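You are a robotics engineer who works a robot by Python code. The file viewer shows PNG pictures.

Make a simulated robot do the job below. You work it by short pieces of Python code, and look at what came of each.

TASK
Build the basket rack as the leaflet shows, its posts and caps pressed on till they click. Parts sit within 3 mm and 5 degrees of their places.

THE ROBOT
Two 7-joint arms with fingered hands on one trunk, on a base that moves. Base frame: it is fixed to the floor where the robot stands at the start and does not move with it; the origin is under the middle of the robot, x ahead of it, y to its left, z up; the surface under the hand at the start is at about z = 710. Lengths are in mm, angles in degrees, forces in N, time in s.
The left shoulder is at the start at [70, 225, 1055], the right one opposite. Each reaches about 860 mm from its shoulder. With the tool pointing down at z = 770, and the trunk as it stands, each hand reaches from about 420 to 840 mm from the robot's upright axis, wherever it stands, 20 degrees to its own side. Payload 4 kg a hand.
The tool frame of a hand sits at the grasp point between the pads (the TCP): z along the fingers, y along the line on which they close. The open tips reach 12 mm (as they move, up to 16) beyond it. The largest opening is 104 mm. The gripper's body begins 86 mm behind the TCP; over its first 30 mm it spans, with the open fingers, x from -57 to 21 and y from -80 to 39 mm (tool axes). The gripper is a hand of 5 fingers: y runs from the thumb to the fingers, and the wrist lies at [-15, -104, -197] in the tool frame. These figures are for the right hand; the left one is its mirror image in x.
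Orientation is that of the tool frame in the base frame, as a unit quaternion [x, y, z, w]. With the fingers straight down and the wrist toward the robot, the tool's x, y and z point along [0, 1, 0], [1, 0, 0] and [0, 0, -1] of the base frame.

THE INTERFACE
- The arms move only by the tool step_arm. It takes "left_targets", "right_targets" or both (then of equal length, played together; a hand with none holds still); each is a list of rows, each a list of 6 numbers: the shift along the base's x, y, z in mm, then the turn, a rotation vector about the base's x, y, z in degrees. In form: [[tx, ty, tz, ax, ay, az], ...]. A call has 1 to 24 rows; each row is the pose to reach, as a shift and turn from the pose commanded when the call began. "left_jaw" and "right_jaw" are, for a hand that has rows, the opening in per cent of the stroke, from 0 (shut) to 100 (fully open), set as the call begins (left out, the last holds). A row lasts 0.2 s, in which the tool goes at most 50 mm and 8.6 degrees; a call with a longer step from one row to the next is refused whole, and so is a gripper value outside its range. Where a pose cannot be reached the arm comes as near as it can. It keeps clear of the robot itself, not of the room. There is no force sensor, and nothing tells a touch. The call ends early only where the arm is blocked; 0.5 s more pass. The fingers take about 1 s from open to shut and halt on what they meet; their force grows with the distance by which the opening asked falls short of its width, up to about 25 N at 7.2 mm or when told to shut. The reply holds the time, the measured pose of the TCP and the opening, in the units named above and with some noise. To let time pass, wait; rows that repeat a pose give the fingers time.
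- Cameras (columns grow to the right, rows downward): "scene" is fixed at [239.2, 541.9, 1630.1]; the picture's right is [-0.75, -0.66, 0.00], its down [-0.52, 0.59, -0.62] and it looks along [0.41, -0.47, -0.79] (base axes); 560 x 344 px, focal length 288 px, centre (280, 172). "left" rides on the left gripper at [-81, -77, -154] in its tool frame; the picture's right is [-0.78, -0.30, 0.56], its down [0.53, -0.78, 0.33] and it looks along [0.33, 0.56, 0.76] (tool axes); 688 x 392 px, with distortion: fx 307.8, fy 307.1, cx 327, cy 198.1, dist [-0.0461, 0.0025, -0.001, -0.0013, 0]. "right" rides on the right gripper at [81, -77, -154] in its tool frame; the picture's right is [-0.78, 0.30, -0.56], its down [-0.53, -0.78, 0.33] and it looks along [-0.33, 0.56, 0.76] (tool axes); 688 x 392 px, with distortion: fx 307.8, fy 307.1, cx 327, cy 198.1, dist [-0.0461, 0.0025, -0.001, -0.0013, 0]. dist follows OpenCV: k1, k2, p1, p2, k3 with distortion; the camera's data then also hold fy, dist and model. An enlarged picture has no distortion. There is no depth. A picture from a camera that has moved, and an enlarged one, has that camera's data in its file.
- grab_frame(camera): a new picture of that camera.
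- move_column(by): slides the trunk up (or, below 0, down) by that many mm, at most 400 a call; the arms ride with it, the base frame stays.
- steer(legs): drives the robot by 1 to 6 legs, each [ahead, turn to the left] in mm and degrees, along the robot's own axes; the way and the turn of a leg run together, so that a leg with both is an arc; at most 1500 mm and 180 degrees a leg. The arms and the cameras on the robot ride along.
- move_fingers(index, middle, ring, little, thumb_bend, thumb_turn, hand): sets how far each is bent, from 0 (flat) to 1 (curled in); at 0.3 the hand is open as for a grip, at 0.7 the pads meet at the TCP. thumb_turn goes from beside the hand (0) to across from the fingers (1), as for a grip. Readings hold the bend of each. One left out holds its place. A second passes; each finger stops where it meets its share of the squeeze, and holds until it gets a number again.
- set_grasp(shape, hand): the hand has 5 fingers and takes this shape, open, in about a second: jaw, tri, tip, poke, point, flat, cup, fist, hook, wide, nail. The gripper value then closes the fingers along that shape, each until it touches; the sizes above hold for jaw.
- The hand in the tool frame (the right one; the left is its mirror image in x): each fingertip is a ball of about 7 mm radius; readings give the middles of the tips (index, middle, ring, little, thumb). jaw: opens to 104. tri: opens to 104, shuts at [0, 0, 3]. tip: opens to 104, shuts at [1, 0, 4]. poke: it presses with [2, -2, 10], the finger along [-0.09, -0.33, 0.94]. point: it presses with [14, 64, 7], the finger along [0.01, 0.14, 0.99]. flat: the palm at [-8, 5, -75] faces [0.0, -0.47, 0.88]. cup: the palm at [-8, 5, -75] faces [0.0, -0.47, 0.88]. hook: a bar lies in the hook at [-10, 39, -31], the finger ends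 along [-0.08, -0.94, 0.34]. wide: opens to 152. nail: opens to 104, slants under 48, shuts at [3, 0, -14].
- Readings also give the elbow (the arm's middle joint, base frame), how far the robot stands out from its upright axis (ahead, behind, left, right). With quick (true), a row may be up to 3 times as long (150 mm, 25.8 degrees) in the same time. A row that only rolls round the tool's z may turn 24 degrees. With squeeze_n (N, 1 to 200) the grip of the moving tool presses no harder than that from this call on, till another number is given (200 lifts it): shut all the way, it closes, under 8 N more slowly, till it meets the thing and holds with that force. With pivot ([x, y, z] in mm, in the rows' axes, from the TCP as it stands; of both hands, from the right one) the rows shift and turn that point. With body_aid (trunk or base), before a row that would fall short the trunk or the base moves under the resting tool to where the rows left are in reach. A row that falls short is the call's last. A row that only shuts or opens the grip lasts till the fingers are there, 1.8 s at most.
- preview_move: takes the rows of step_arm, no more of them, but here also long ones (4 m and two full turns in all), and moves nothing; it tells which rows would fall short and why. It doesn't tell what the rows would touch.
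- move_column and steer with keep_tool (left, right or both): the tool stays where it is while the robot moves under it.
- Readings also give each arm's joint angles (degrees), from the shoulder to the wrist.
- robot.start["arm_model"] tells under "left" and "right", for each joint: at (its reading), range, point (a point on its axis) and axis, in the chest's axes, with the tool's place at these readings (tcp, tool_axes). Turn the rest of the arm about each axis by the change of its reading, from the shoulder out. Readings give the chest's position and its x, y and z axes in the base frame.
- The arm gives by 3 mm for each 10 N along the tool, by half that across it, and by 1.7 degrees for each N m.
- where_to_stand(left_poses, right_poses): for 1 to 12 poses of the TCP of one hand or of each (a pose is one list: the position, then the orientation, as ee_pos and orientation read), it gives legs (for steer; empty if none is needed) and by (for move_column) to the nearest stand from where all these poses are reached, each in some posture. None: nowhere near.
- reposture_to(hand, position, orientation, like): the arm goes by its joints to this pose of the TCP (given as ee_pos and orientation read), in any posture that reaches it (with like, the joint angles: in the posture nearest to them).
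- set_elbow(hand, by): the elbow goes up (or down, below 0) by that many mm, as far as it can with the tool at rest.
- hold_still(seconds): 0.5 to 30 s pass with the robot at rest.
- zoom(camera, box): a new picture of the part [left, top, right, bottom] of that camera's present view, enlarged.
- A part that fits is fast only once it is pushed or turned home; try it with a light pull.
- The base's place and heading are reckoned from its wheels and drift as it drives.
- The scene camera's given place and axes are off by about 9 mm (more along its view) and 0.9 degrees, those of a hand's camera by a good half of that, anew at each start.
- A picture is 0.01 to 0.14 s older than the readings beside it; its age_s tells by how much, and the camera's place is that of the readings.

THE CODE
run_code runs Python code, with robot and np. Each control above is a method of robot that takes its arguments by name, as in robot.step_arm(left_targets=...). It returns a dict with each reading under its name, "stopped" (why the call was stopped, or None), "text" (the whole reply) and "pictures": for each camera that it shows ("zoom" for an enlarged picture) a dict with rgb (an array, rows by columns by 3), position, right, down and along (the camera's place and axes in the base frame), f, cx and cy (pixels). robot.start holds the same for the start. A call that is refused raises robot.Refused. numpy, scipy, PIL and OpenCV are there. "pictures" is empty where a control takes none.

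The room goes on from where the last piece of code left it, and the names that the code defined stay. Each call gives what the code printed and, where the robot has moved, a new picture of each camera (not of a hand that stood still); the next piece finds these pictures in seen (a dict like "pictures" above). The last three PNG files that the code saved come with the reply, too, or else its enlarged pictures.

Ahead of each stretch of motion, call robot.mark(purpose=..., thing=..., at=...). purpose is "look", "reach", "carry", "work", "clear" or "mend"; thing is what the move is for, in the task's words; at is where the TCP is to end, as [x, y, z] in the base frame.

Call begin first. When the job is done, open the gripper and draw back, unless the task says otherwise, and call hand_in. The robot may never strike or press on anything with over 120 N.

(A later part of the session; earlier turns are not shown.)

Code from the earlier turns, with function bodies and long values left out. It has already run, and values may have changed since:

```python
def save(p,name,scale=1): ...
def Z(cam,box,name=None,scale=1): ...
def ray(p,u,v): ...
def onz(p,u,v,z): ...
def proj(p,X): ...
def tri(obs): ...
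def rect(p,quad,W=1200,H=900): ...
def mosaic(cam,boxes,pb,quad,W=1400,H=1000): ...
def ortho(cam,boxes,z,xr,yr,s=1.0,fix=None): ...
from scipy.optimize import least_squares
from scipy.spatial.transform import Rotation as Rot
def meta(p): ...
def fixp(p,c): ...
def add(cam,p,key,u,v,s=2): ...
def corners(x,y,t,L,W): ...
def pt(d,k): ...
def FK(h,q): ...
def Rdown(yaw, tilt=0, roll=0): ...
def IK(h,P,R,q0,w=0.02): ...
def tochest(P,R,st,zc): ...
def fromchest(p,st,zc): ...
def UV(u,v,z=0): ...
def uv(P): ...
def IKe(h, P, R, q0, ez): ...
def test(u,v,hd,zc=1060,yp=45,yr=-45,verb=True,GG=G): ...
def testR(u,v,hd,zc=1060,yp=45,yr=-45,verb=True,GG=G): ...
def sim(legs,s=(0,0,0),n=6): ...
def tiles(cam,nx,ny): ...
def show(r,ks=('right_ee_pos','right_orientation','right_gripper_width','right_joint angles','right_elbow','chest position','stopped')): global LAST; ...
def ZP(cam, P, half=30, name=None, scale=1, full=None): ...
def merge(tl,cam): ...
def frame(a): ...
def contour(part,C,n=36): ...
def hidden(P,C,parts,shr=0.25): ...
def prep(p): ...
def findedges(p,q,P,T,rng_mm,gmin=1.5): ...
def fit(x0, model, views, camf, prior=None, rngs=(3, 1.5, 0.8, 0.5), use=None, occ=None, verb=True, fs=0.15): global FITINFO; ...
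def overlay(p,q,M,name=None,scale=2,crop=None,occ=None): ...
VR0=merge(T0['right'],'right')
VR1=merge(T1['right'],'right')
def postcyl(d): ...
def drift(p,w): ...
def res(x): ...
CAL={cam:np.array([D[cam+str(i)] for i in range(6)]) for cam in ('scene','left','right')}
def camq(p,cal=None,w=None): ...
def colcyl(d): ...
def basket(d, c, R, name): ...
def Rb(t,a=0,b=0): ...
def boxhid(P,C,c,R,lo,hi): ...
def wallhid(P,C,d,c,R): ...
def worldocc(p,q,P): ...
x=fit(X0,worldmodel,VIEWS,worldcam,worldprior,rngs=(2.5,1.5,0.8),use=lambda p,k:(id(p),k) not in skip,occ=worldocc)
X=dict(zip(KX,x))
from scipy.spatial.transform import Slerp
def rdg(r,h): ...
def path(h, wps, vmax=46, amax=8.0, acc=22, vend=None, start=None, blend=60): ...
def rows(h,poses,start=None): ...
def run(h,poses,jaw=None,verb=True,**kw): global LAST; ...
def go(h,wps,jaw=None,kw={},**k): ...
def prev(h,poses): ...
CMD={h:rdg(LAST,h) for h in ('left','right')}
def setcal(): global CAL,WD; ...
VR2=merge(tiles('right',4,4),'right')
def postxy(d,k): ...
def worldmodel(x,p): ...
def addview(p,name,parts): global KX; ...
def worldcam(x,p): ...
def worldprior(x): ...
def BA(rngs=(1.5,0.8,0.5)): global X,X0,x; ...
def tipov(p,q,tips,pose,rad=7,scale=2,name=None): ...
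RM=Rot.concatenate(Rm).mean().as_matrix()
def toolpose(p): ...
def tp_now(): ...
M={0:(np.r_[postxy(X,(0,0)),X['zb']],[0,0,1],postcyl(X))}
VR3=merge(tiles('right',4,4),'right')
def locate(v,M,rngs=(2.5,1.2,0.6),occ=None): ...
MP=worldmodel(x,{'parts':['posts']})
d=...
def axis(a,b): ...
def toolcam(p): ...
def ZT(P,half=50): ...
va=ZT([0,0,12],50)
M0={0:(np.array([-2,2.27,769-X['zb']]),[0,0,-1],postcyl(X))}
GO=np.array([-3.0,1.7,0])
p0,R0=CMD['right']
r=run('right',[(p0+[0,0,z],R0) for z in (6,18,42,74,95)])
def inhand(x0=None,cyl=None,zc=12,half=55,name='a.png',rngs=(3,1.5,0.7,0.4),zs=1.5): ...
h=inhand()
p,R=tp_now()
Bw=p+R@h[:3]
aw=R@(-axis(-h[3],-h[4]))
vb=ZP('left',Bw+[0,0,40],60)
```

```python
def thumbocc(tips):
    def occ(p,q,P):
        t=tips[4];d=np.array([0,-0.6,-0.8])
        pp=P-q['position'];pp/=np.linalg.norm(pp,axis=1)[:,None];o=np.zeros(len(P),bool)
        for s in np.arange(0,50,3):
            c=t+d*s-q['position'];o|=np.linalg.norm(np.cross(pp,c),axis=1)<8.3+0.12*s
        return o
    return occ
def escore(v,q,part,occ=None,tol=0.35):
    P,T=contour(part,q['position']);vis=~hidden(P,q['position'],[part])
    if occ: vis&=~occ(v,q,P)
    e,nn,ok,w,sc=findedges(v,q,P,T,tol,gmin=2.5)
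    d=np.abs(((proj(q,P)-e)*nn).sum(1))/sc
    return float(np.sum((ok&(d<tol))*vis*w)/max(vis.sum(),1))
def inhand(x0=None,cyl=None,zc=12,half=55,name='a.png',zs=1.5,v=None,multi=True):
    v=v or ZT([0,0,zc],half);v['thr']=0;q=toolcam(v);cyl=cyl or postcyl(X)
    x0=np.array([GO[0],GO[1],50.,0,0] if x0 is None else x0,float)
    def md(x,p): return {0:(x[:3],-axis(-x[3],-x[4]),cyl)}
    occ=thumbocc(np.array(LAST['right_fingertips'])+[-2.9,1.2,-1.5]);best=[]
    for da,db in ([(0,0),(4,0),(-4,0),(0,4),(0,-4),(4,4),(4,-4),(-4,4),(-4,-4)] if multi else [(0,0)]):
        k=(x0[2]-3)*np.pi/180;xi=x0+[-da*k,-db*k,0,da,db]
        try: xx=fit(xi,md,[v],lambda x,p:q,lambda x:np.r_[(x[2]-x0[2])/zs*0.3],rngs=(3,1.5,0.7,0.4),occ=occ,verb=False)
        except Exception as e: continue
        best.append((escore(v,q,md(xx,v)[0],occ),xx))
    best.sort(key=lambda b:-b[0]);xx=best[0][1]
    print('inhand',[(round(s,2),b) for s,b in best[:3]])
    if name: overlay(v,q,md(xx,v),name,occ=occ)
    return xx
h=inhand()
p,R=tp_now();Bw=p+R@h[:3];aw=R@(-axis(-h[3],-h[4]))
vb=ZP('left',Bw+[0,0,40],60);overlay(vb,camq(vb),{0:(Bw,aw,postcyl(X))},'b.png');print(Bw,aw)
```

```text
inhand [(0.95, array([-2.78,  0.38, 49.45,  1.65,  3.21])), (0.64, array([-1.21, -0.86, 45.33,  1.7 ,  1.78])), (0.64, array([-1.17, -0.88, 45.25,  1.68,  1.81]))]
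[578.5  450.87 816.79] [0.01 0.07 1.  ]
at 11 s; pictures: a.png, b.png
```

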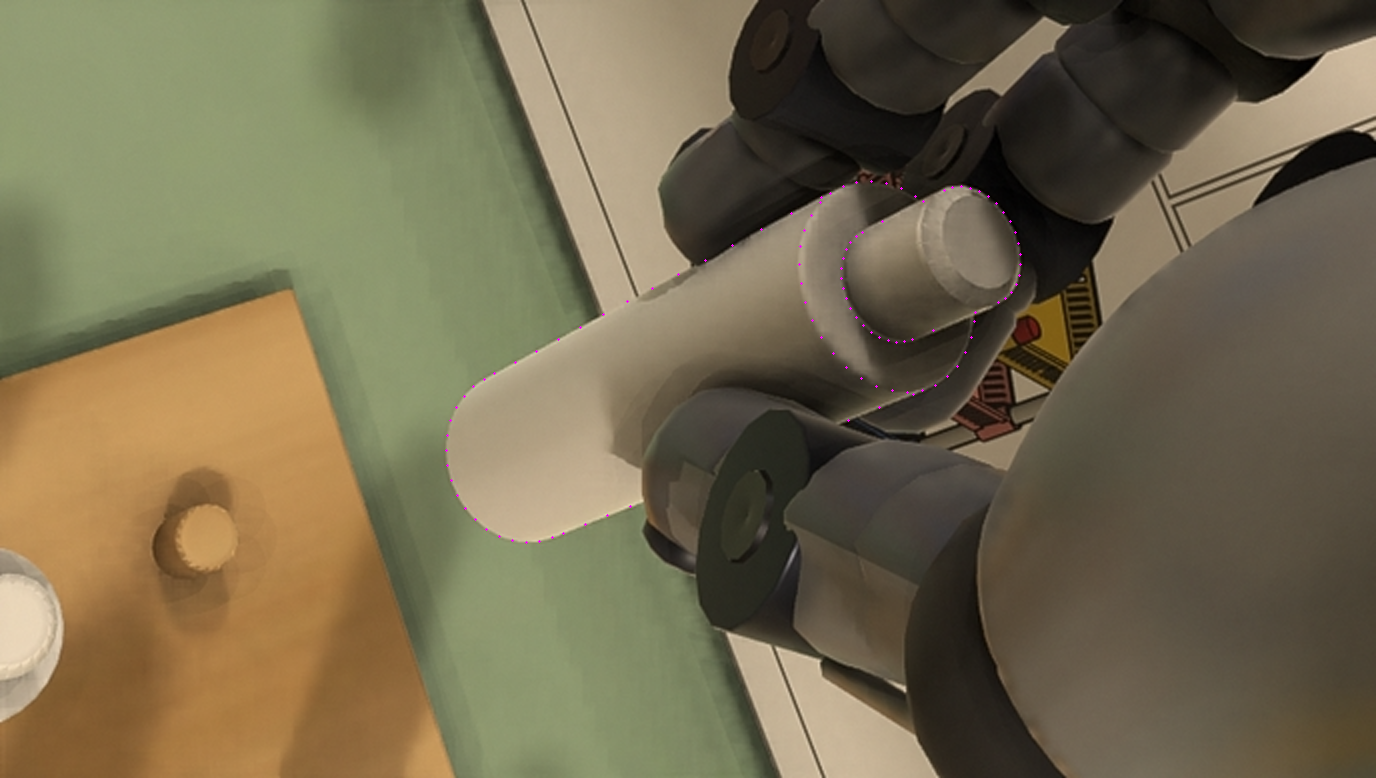

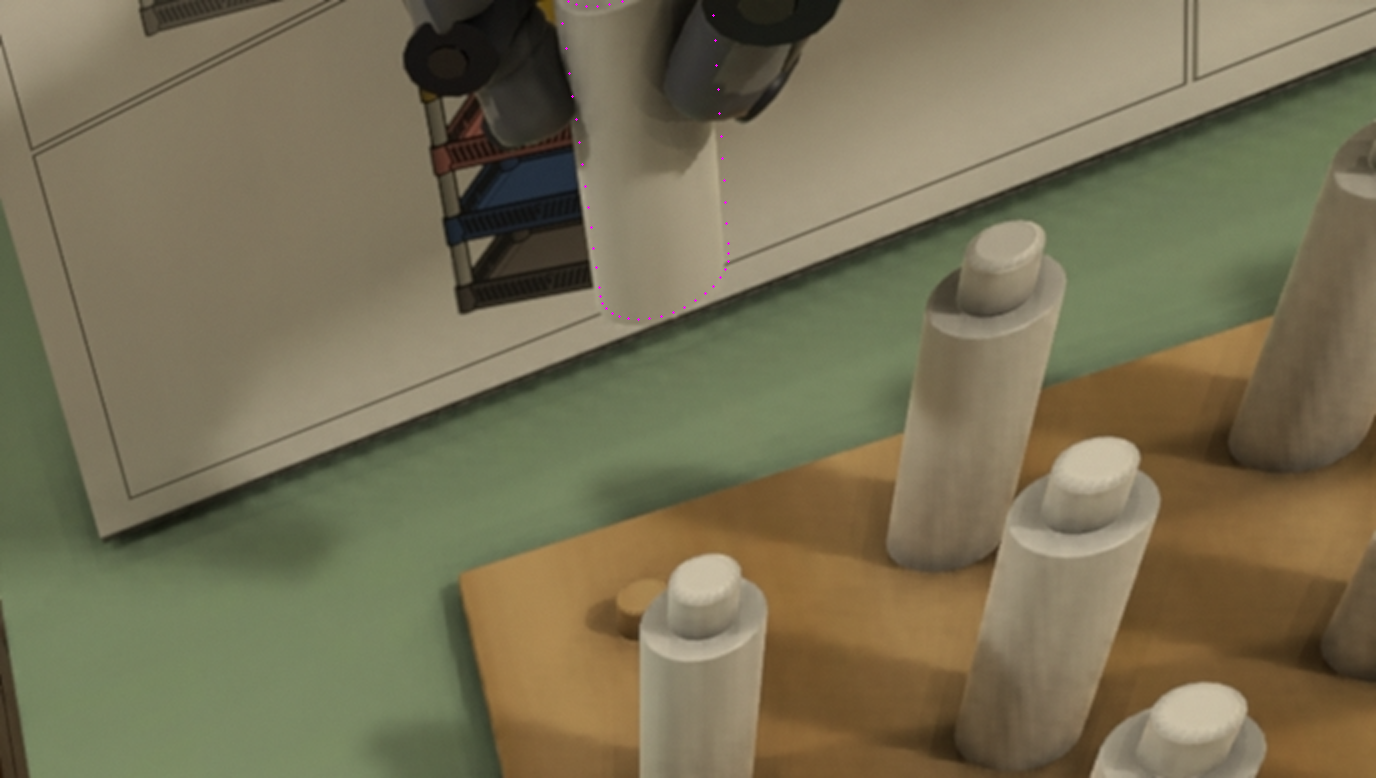

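```python
def alignR(h,yaw,up=np.array([0,0,1.])):
    # tool orientation that puts the held part's axis along up
    R=Rdown(yaw);a=R@(-axis(-h[3],-h[4]));c=np.cross(a,up)
    return Rot.from_rotvec(c/max(np.linalg.norm(c),1e-9)*np.arcsin(np.linalg.norm(c))).as_matrix()@R
GC=corners(X['g_x'],X['g_y'],X['g_t'],X['L'],X['W'])
YC={0:-25,1:-35,2:-27,3:-20}
R=alignR(h,YC[2]);tgt=np.r_[GC[2],X['zt']+X['hc']+X['hg']+14]-R@h[:3]
ps=path('right',[(UV(230,735,875),None,200),(tgt+[-12,30,25],None),(tgt,R)],vmax=49,acc=25,vend=16);print(len(ps))
r=run('right',ps)
print(r['right_fingertips'])
h=inhand(h,multi=False)
```

```text
23
t=16.2 rows=23 pos=[ 956.6 -489.4  826. ] err=[-0.41  2.06  0.08] rot=[-0.16 -0.12  0.24] w=0.4 q=[  89.   96.  -98.   55. -104.   46. -149.] elbow=[ 536.  415. 1054.] chest=1055.8
[[9.9, 15.3, 5.6], [-10.2, -6.7, -3.0], [-25.0, -4.1, -66.6], [-36.9, -6.1, -70.4], [1.6, -7.5, 2.1]]
inhand [(0.21, array([-9.34,  0.68, 51.82,  6.83,  4.71]))]
at 16 s; pictures: scene, right, a.png
```

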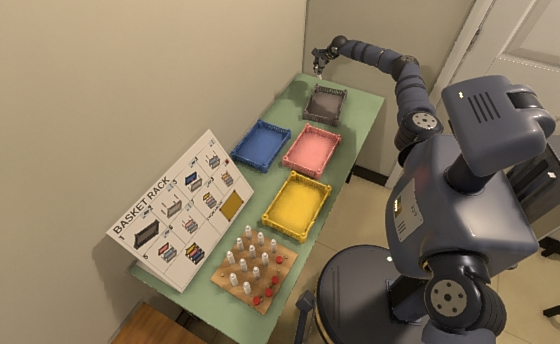

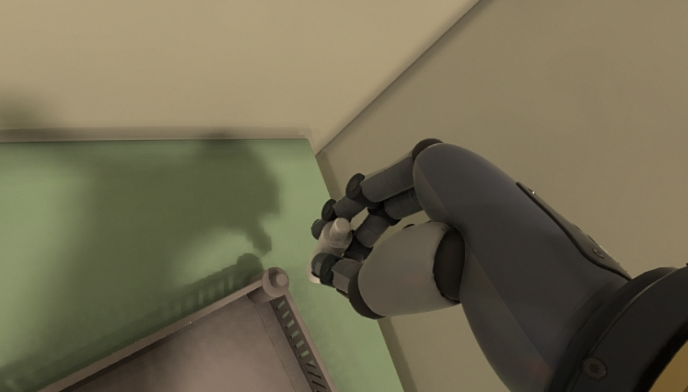

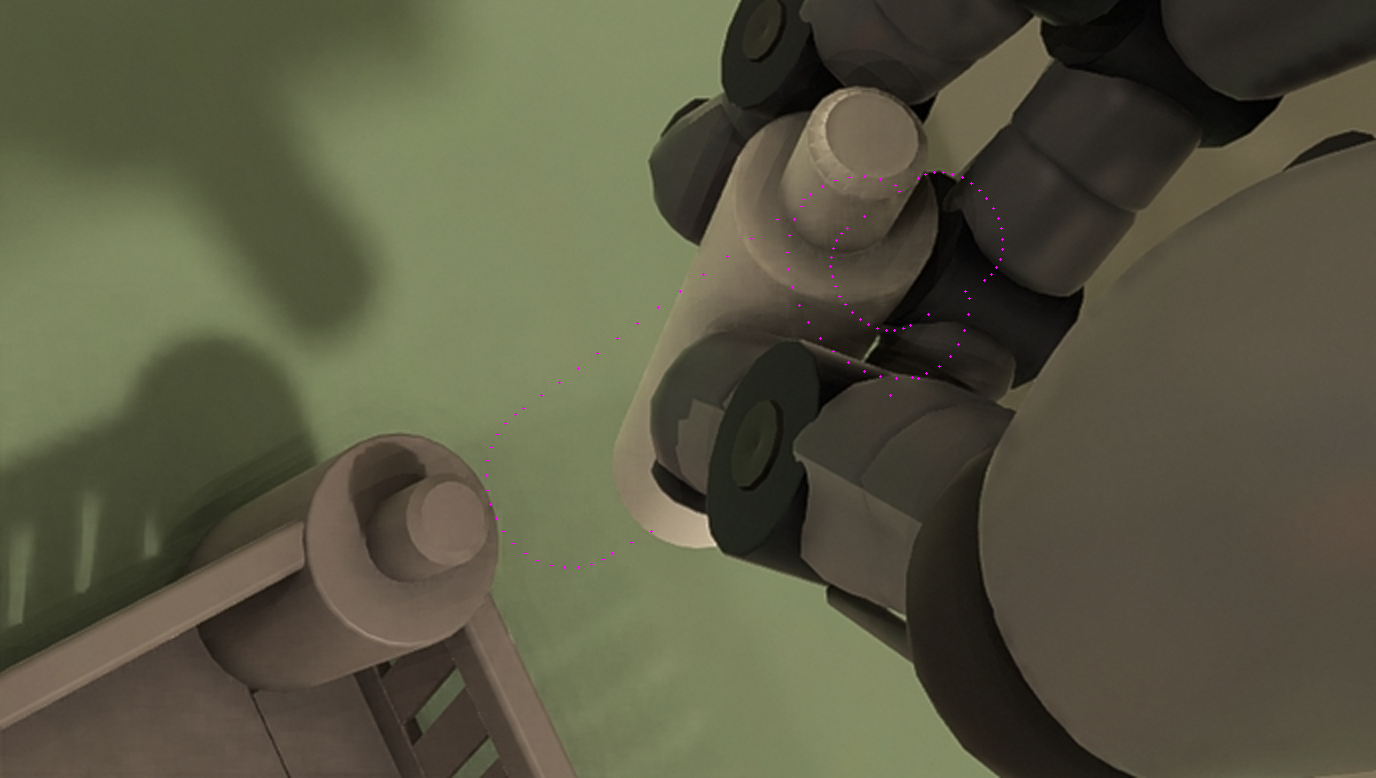

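```python
v=ZT([0,0,12],55);q=toolcam(v)
def f_(x):
    a=-axis(-x[3],-x[4]);P=np.array([x[:3],x[:3]+a*X['hp'],x[:3]+a*(X['hp']+X['hg'])])
    return np.r_[(proj(q,P)-np.array([(697,462),(838,203),(872,135)])/2).ravel(),(np.linalg.norm(P[0]+a*47-np.array([3,5,2.5])))*1.0]
s=least_squares(f_,[-20,0,48,20,5]);print(s.x,s.fun)
h=inhand(s.x,v=v,zs=5)
VR4=merge(tiles('right',4,4),'right');VR4['tcp']=rdg(LAST,'right');VR4['thr']=15
overlay(VR4,camq(VR4),worldmodel(x,{'parts':['g']}),'b.png',1,60)
p,R=tp_now();Bw=p+R@h[:3];aw=R@(-axis(-h[3],-h[4]))
vb=ZP('scene',Bw+[0,0,10],29);overlay(vb,camq(vb),{0:(Bw,aw,postcyl(X)),**worldmodel(x,{'parts':['g']})},'c.png');print(Bw,aw)
```

```text
[-19.24   6.4   42.67  23.51   0.68] [-0.23  0.07 -0.9  -0.12  0.25  0.16  4.94]
inhand [(0.77, array([-20.37,   7.08,  45.36,  23.42,   1.54])), (0.77, array([-20.37,   7.09,  45.36,  23.42,   1.52])), (0.76, array([-20.36,   7.08,  45.35,  23.42,   1.52]))]
[ 956.44 -511.12  780.83] [0.14 0.35 0.93]
at 16 s; pictures: a.png, b.png, c.png
```

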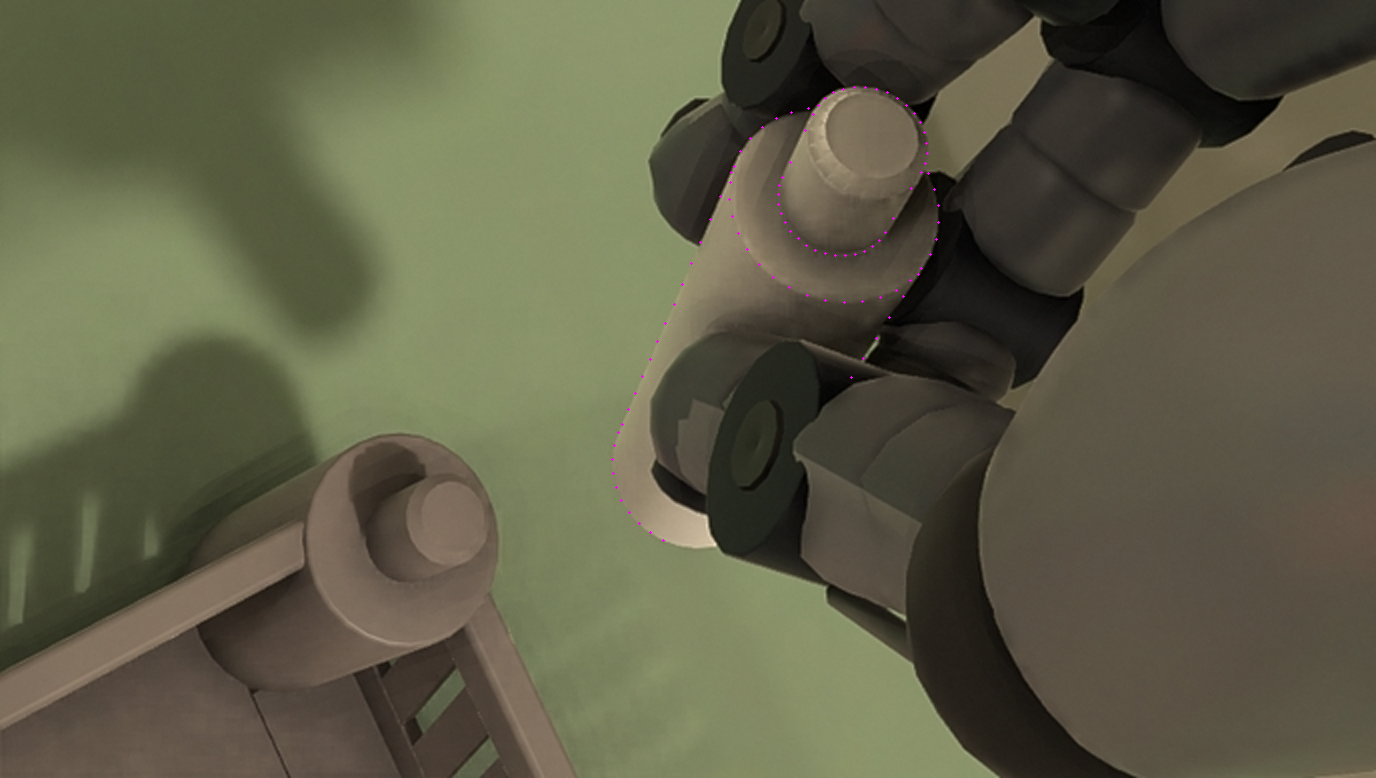

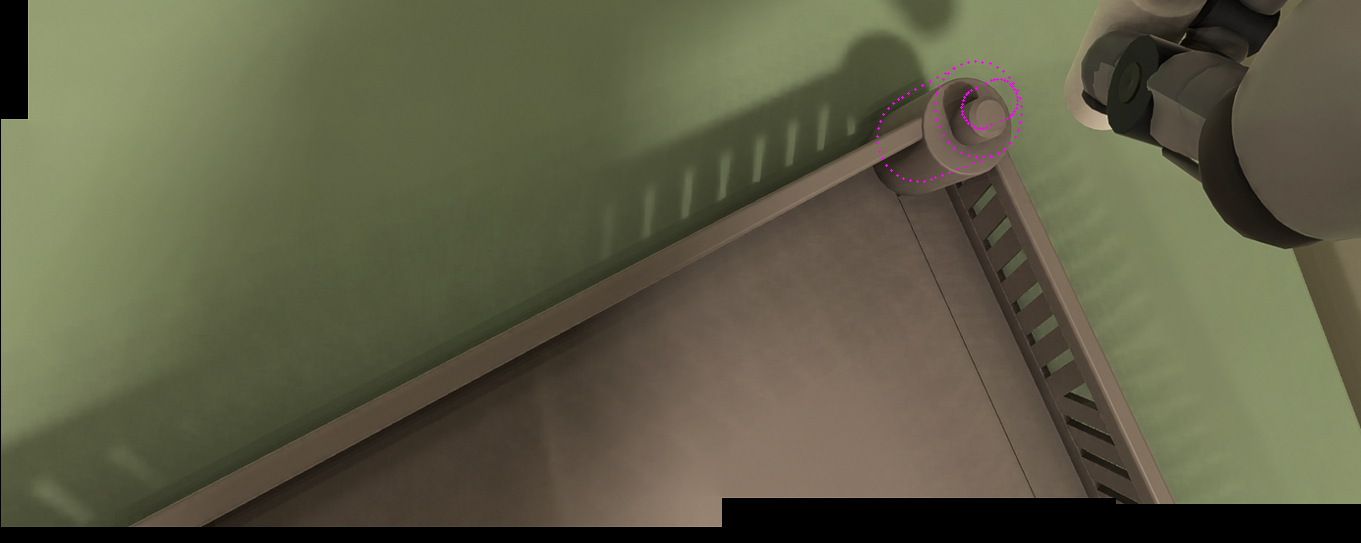

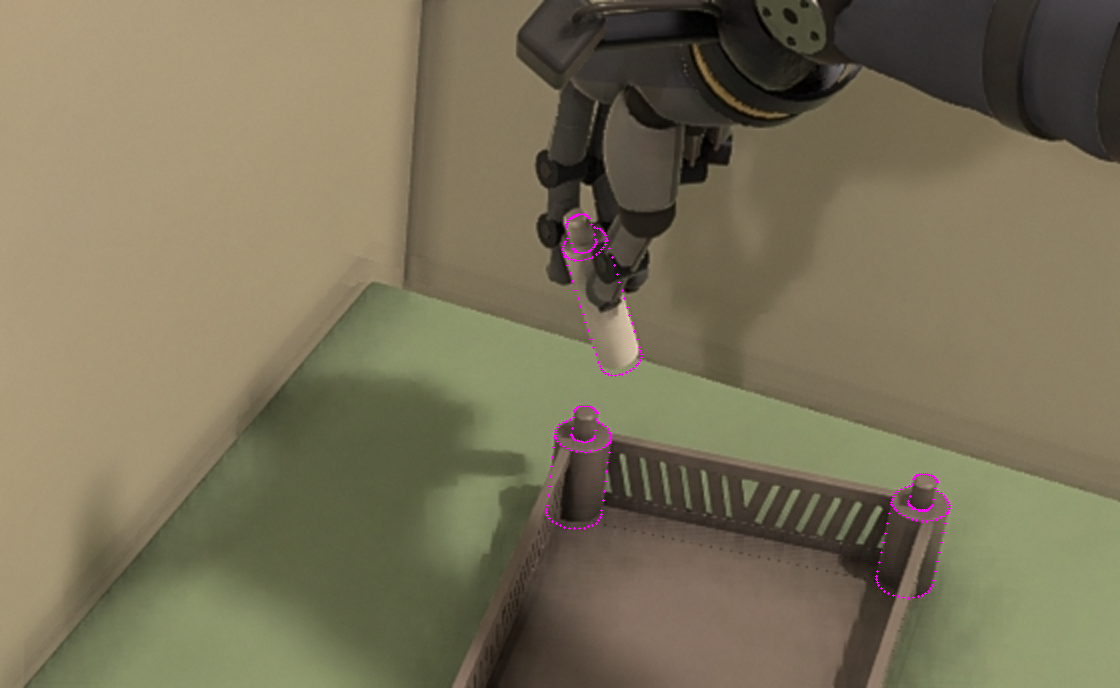

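```python
def column(v,c0,zs=1.0,name=None,occ=None,rngs=(4,2,0.8,0.4),cyl=None,q=None,others={}):
    # c0: centre of the column's top face (world, as camera-stated)
    q=q or camq(v);cyl=cyl or [(X['rc'],-X['hc'],0,1,0,0),(X['rg'],0,X['hg']-X['ch'],2,1,2)]
    md=lambda x,p:{0:(x[:3],[0,0,1],cyl),**others};best=[]
    for dx,dy in [(0,0),(3,0),(-3,0),(0,3),(0,-3)]:
        try: xx=fit(np.array(c0)+[dx,dy,0],md,[v],lambda x,p:q,lambda x:np.r_[(x[2]-c0[2])/zs*0.3],rngs=rngs,occ=occ,verb=False,use=lambda p,k:k==0)
        except Exception as e: continue
        best.append((escore(v,q,md(xx,v)[0],occ),xx))
    best.sort(key=lambda b:-b[0]);xx=best[0][1];print('column',[(round(s,2),b) for s,b in best[:2]])
    if name: overlay(v,q,md(xx,v),name,occ=occ)
    return xx
v=ZT([0,0,45],55);v['thr']=0
c=column(v,np.r_[GC[2],X['zt']+X['hc']],name='a.png')
def relmove(v,h,c,dz,Rn=None):
    # command that puts the held part's bottom dz above c, from picture v
    p,R=toolpose(v);pc,Rc=CMD['right'];Rn=R if Rn is None else Rn
    pn=c+[0,0,dz]-Rn@h[:3]
    return pc+(pn-p),Rn@R.T@Rc
pn,Rn=relmove(v,h,c,X['hg']+6,alignR(h,YC[2]));print(pn,CMD['right'][0])
ps=path('right',[(pn,Rn)],acc=25,vmax=46);print(len(ps));prev('right',ps)
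```

```text
column [(0.73, array([ 955.15, -491.09,  749.67])), (0.73, array([ 955.15, -491.08,  749.67]))]
[ 948.77 -488.5   817.17] [ 957.01 -491.46  825.92]
4
every row is in reach
right fingertips at the last pose, as now bent (base frame): [[967.0, -484.0, 816.0], [938.0, -494.0, 816.0], [921.0, -529.0, 868.0], [913.0, -540.0, 868.0], [943.0, -482.0, 816.0]]
at 16 s; pictures: scene, a.png
```

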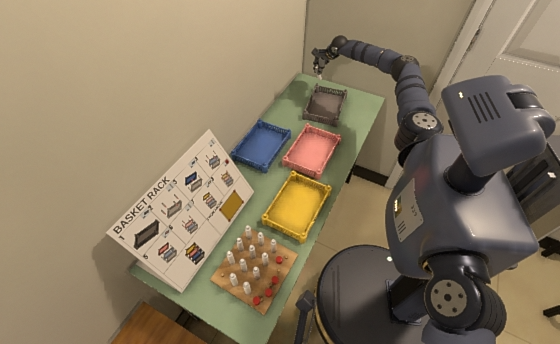

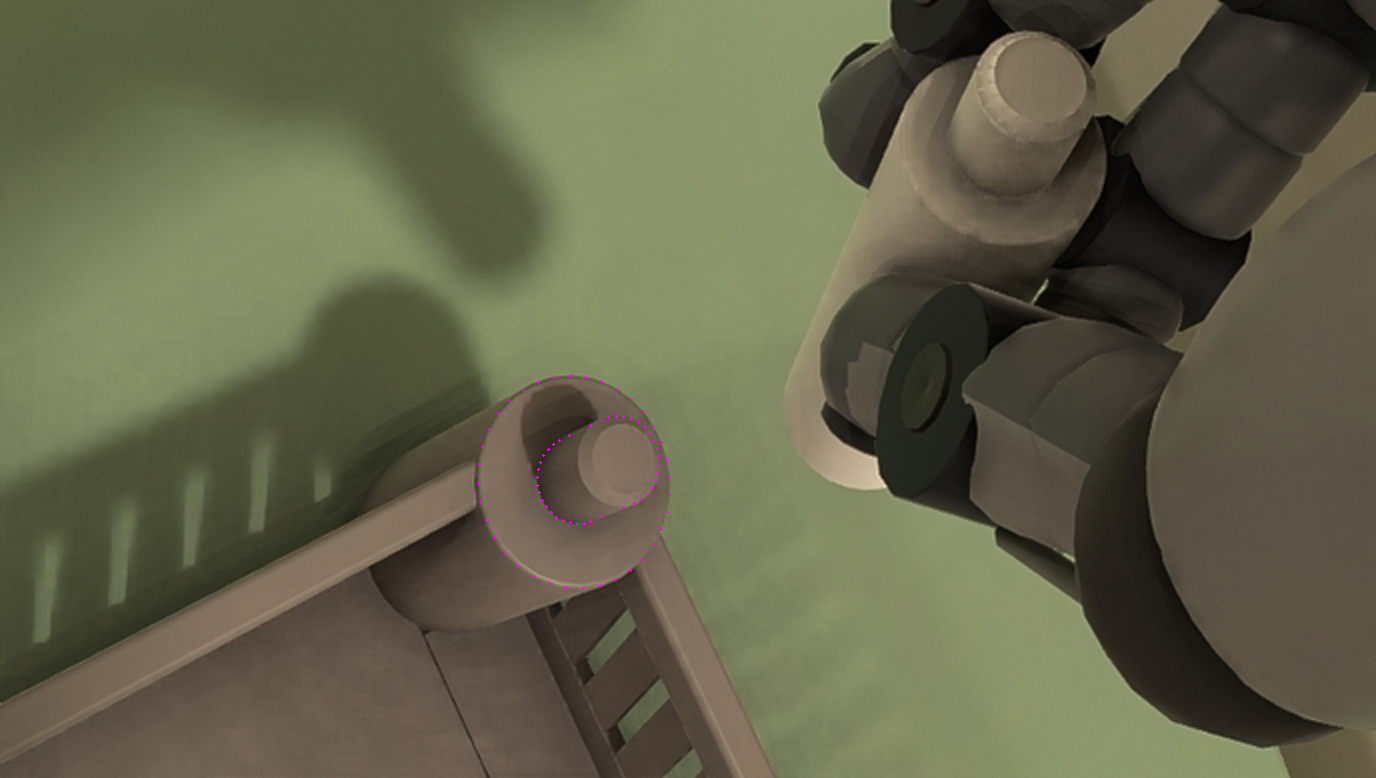

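```python
robot.mark(purpose='mend',thing='post',at=[949,-488,799])
r=run('right',ps);print(r['right_fingertips'])
v=ZT([-8,3,20],50);v['thr']=0
h=inhand(h,v=v,zs=2,name=None)
p,R=toolpose(v);Bw=p+R@h[:3];aw=R@(-axis(-h[3],-h[4]));part=(Bw,aw,postcyl(X))
def wocc(v):
    p,R=toolpose(v);o=thumbocc(np.array(LAST['right_fingertips'])+[-2.9,1.2,-1.5]);qt=toolcam(v)
    return lambda p_,q_,P:o(p_,qt,(P-p)@R)
c2=column(v,c,name='a.png',occ=wocc(v),others={1:part},rngs=(2,0.8,0.4))
print('bottom-column',Bw-c2,aw)
vb=ZP('scene',Bw+[0,0,10],29);overlay(vb,camq(vb),{0:part,1:(c2,[0,0,1],[(X['rc'],-X['hc'],0,1,0,6),(X['rg'],0,X['hg']-X['ch'],2,1,2)])},'c.png',4,60);
```

```text
t=17.7 rows=4 pos=[ 948.5 -488.7  816.3] err=[-0.27 -0.2  -0.87] rot=[-0.1  -0.06 -0.18] w=1.5 q=[  94.  100. -108.   50.  -66.   37. -168.] elbow=[ 542.  393. 1045.] chest=1055.8
[[0.2, 17.7, 6.1], [-10.6, -11.5, -6.7], [-25.0, -4.1, -66.6], [-36.9, -6.1, -70.4], [3.9, -5.3, 2.2]]
inhand [(0.44, array([-22.02,   3.29,  45.35,  22.01,   9.41])), (0.37, array([-22.99,   9.21,  46.19,  23.29,   0.88])), (0.36, array([-23.79,   2.03,  46.39,  23.73,   7.9 ]))]
column [(0.61, array([ 954.88, -490.61,  749.38])), (0.6, array([ 954.85, -490.61,  749.45]))]
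bottom-column [-3.83 -0.64 17.96] [ 0.1  -0.08  0.99]
at 18 s; pictures: scene, right, a.png, c.png
```

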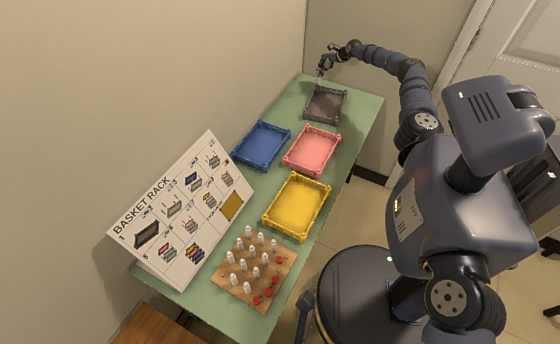

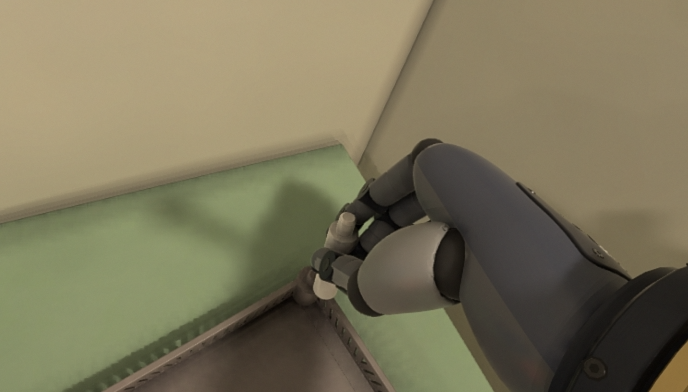

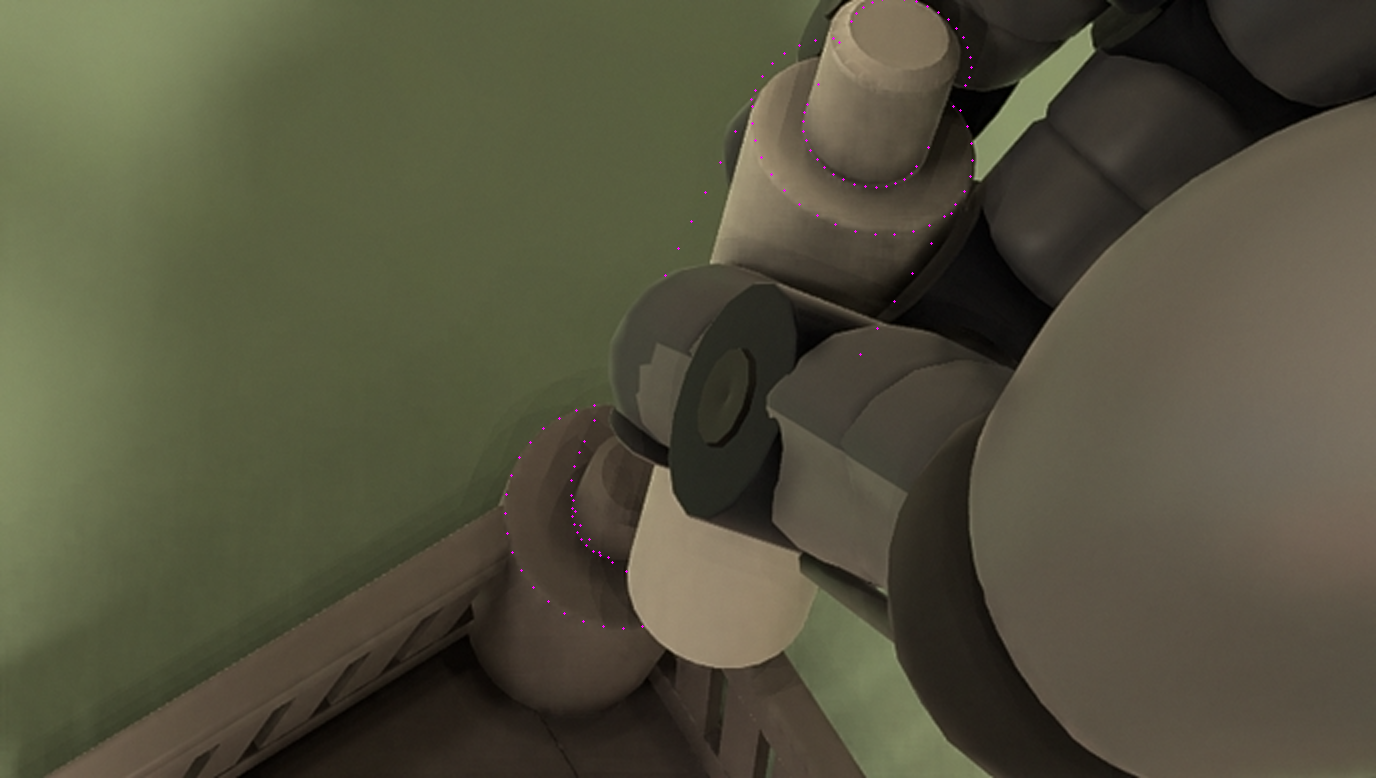

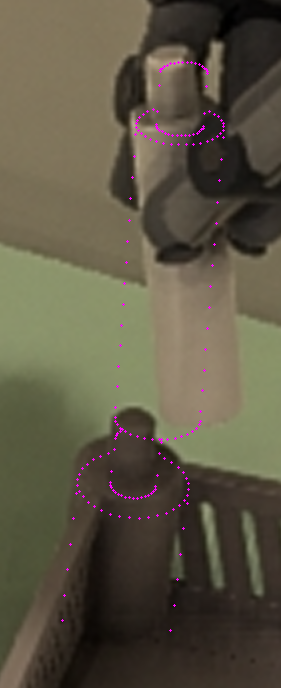

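```python
q=toolcam(v)
def f_(x):
    a=-axis(-x[3],-x[4]);P=np.array([x[:3],x[:3]+a*X['hp'],x[:3]+a*(X['hp']+X['hg'])])
    return np.r_[(proj(q,P)-np.array([(722,580),(862,148),(897,33)])/2).ravel(),(np.linalg.norm(P[0]+a*47-np.array([1,7,2.5])))*1.0]
s=least_squares(f_,h);print(s.x,s.fun)
v2=ZT([-8,3,12],55)
h=inhand(s.x,v=v2,zs=5)
p,R=toolpose(v);Bw=p+R@h[:3];aw=R@(-axis(-h[3],-h[4]));part=(Bw,aw,postcyl(X))
c2=column(v,c,name='b.png',occ=wocc(v),others={1:part},rngs=(2,0.8,0.4))
print('bottom-column',Bw-c2,aw)
overlay(vb,camq(vb),{0:part,1:(c2,[0,0,1],[(X['rc'],-X['hc'],0,1,0,6),(X['rg'],0,X['hg']-X['ch'],2,1,2)])},'c.png',4,60);
```

```text
[-27.75  -4.06  38.67  29.16  15.05] [-0.47  0.19 -0.21 -2.25 -0.47  1.66  7.48]
inhand [(0.78, array([-28.91,  -3.57,  40.77,  29.2 ,  16.53])), (0.78, array([-28.78,  -3.44,  40.85,  29.06,  16.37])), (0.77, array([-28.84,  -3.4 ,  40.97,  29.06,  16.42]))]
column [(0.6, array([ 954.97, -490.6 ,  749.24])), (0.59, array([ 954.87, -490.54,  749.47]))]
bottom-column [-13.8   -4.68  19.42] [ 0.25 -0.02  0.97]
at 18 s; pictures: a.png, b.png, c.png
```

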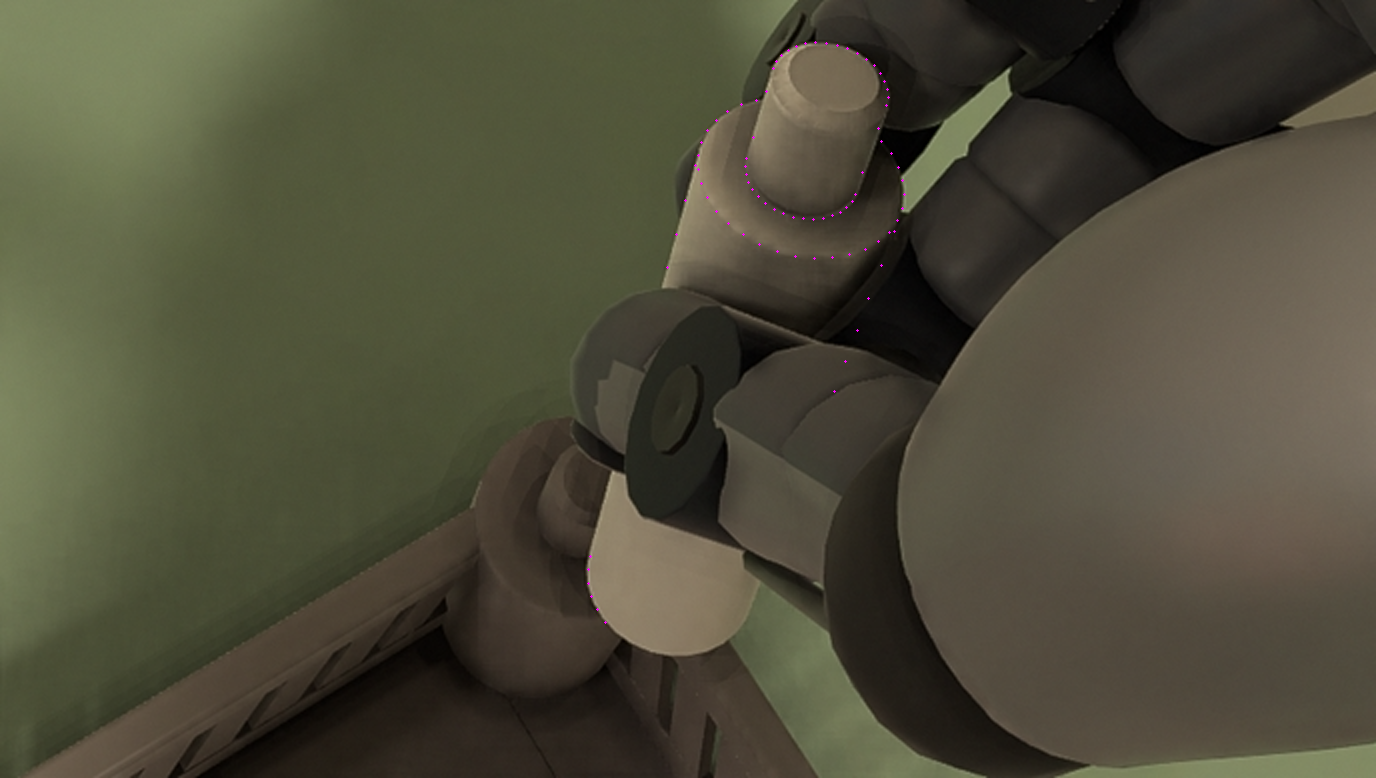

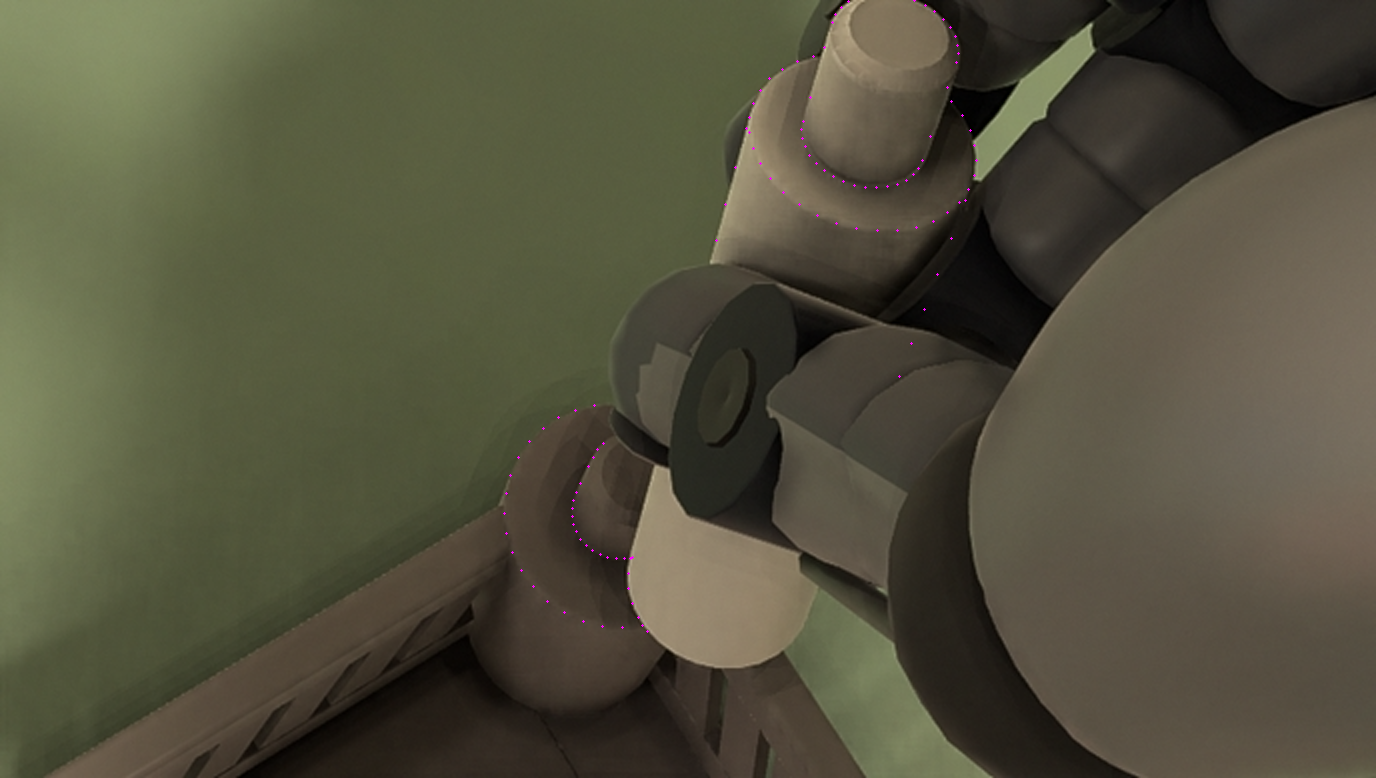

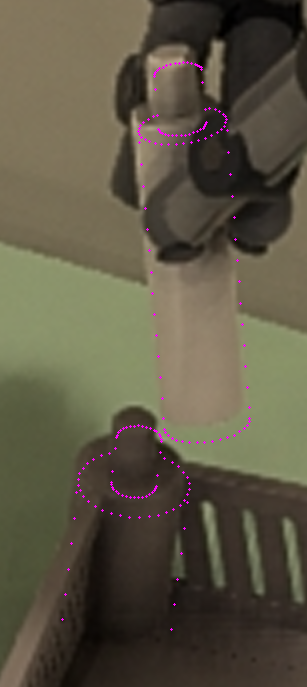

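```python
print(r['text']);save(ZP('scene',Bw+[0,0,40],20),'a.png',2)
```

```text
time_s: 17.7
left_ee_pos: [305.2, 553.9, 969.3]
left_orientation: [0.446, 0.895, 0.0, 0.0]
left_gripper_width: 103.7
left_shape: jaw
left_bend: [0.3, 0.3, 0.3, 0.3, 0.3, 0.97]
left_fingertips: [[-6.7, 58.3, 2.8], [10.5, 58.9, 3.7], [27.4, 60.5, -0.6], [43.5, 57.2, -19.3], [0.5, -59.5, 2.0]]
left_joint angles: [37.9, 64.4, -1.8, 125.1, 68.2, -103.8, 33.1]
left_elbow: [-13.7, 518.8, 955.5]
right_ee_pos: [948.5, -488.7, 816.3]
right_orientation: [0.837, 0.509, 0.179, -0.096]
right_gripper_width: 1.5
right_shape: tri
right_bend: [0.58, 0.77, 1.0, 1.0, 0.7, 1.0]
right_fingertips: [[0.2, 17.7, 6.1], [-10.6, -11.5, -6.7], [-25.0, -4.1, -66.6], [-36.9, -6.1, -70.4], [3.9, -5.3, 2.2]]
right_joint angles: [94.4, 100.4, -108.1, 49.8, -65.6, 36.8, -168.2]
right_elbow: [516.6, -425.8, 1045.4]
right joints allow a turn about the tool's z of: [70.0, 0.0]
trunk travel left (down, up): [-550.0, 390.0]
robot x, y, heading: [163.5, -0.9, 37.0]
stands out: [525.0, 270.0, 602.0, 925.0]
chest position: [163.4, -0.9, 1055.8]
chest axes: [[0.7985, 0.602, -0.0002], [-0.602, 0.7985, 0.0001], [0.0003, 0.0, 1.0]]
at 18 s; pictures: a.png
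```

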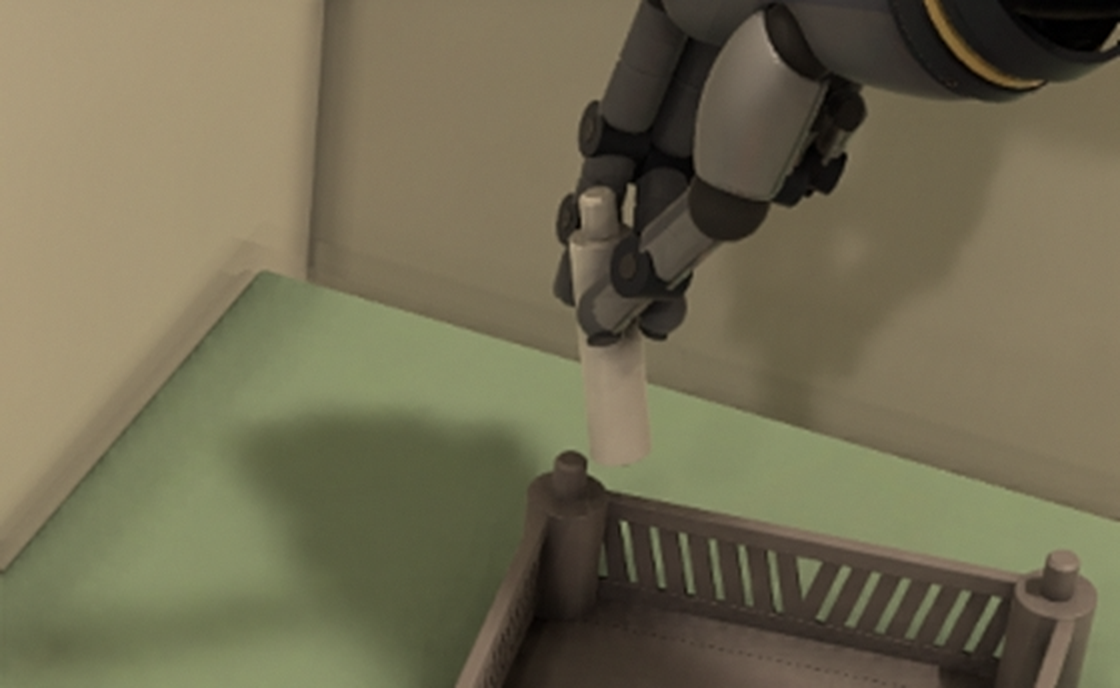

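```python
ST=(162.5,-0.8,37.0)
q0=np.array(LAST['right_joint angles'])
for yaw in (-27,-40,-50,-60,-70):
    pn,Rn=relmove(v,h,c2,X['hg']+5,alignR(h,yaw))
    pc,Rc=tochest(pn,Rn,ST,1055.8);qq,e=IK('right',pc,Rc,q0)
    pts=FK('right',qq)[2];print(yaw,round(e,1),qq.round(),'elbow',uv(fromchest(pts[3],ST,1055.8)).round(),'wrist',uv(fromchest(pts[5],ST,1055.8)).round(),np.degrees(Rot.from_matrix(Rn@CMD['right'][1].T).magnitude()))
```

```text
-27 0.0 [  96.  107. -114.   63.  -66.   15. -165.] elbow [ 550.  355. 1040.] wrist [683. 620. 949.] 14.590132264836967
-40 0.1 [ 120.  113. -122.   72. -129.   29. -112.] elbow [545. 341. 990.] wrist [644. 633. 949.] 21.041562038980572
-50 0.0 [ 126.  113. -126.   76. -146.   39.  -93.] elbow [542. 348. 979.] wrist [615. 648. 949.] 29.12653555794354
-60 0.0 [ 115.  107. -124.   77. -152.   47.  -71.] elbow [ 546.  367. 1012.] wrist [590. 668. 949.] 38.116772740869905
-70 0.0 [ 100.  100. -117.   76. -151.   55.  -56.] elbow [ 541.  396. 1040.] wrist [569. 692. 949.] 47.50081128479908
at 18 s; pictures: none, as the robot has not moved
```

```python
def pivpath(pn,Rn,f,n):
    p0,R0=CMD['right'];SL=Slerp([0,1],Rot.from_matrix([R0,Rn]));out=[]
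    for k in range(1,n+1):
        t=k/n;t=0.5*t+0.5*(3*t*t-2*t**3);R=SL(t).as_matrix();out.append(((1-t)*(p0+R0@f)+t*(pn+Rn@f)-R@f,R))
    return out
pn,Rn=relmove(v,h,c2,X['hg']+6,alignR(h,-48))
ps=pivpath(pn,Rn,h[:3],5);prev('right',ps)
r=run('right',ps);print(r['right_fingertips'],r['right_bend'])
v=ZT([-12,0,15],55);v['thr']=0
h=inhand(h,v=v,zs=3,name=None)
p,R=toolpose(v);Bw=p+R@h[:3];aw=R@(-axis(-h[3],-h[4]));part=(Bw,aw,postcyl(X))
c3=column(v,c2,name='a.png',occ=wocc(v),others={1:part},rngs=(2,0.8,0.4))
print('bottom-column',Bw-c3,aw)
vb=ZP('scene',Bw+[0,0,10],29);overlay(vb,camq(vb),{0:part,1:(c3,[0,0,1],[(X['rc'],-X['hc'],0,1,0,6),(X['rg'],0,X['hg']-X['ch'],2,1,2)])},'c.png',4,60);
```

```text
every row is in reach
right fingertips at the last pose, as now bent (base frame): [[968.0, -494.0, 816.0], [938.0, -480.0, 814.0], [902.0, -503.0, 859.0], [891.0, -509.0, 857.0], [954.0, -474.0, 815.0]]
t=19.2 rows=5 pos=[ 953.5 -481.1  815.2] err=[-0.74  0.47 -0.89] rot=[-0.    0.12 -0.03] w=0.1 q=[  90.  107. -109.   75. -142.   29.  -76.] elbow=[ 551.  359. 1047.] chest=1054.1
[[11.6, 13.1, 5.6], [-10.3, -6.1, -2.1], [-25.0, -4.1, -66.6], [-36.9, -6.1, -70.4], [0.4, -3.0, 0.9]] [0.62, 0.74, 1.0, 1.0, 0.71, 1.0]
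inhand [(0.4, array([-25.94,  -2.57,  36.86,  29.96,   8.97])), (0.35, array([-32.26,  -4.91,  44.56,  31.21,  21.95])), (0.31, array([-34.07,  -9.23,  40.02,  35.61,  26.39]))]
column [(0.45, array([ 953.36, -491.4 ,  749.02])), (0.39, array([ 954.  , -492.08,  749.29]))]
bottom-column [ 1.34  0.85 23.25] [-0.06  0.09  0.99]
at 19 s; pictures: scene, right, a.png, c.png
```

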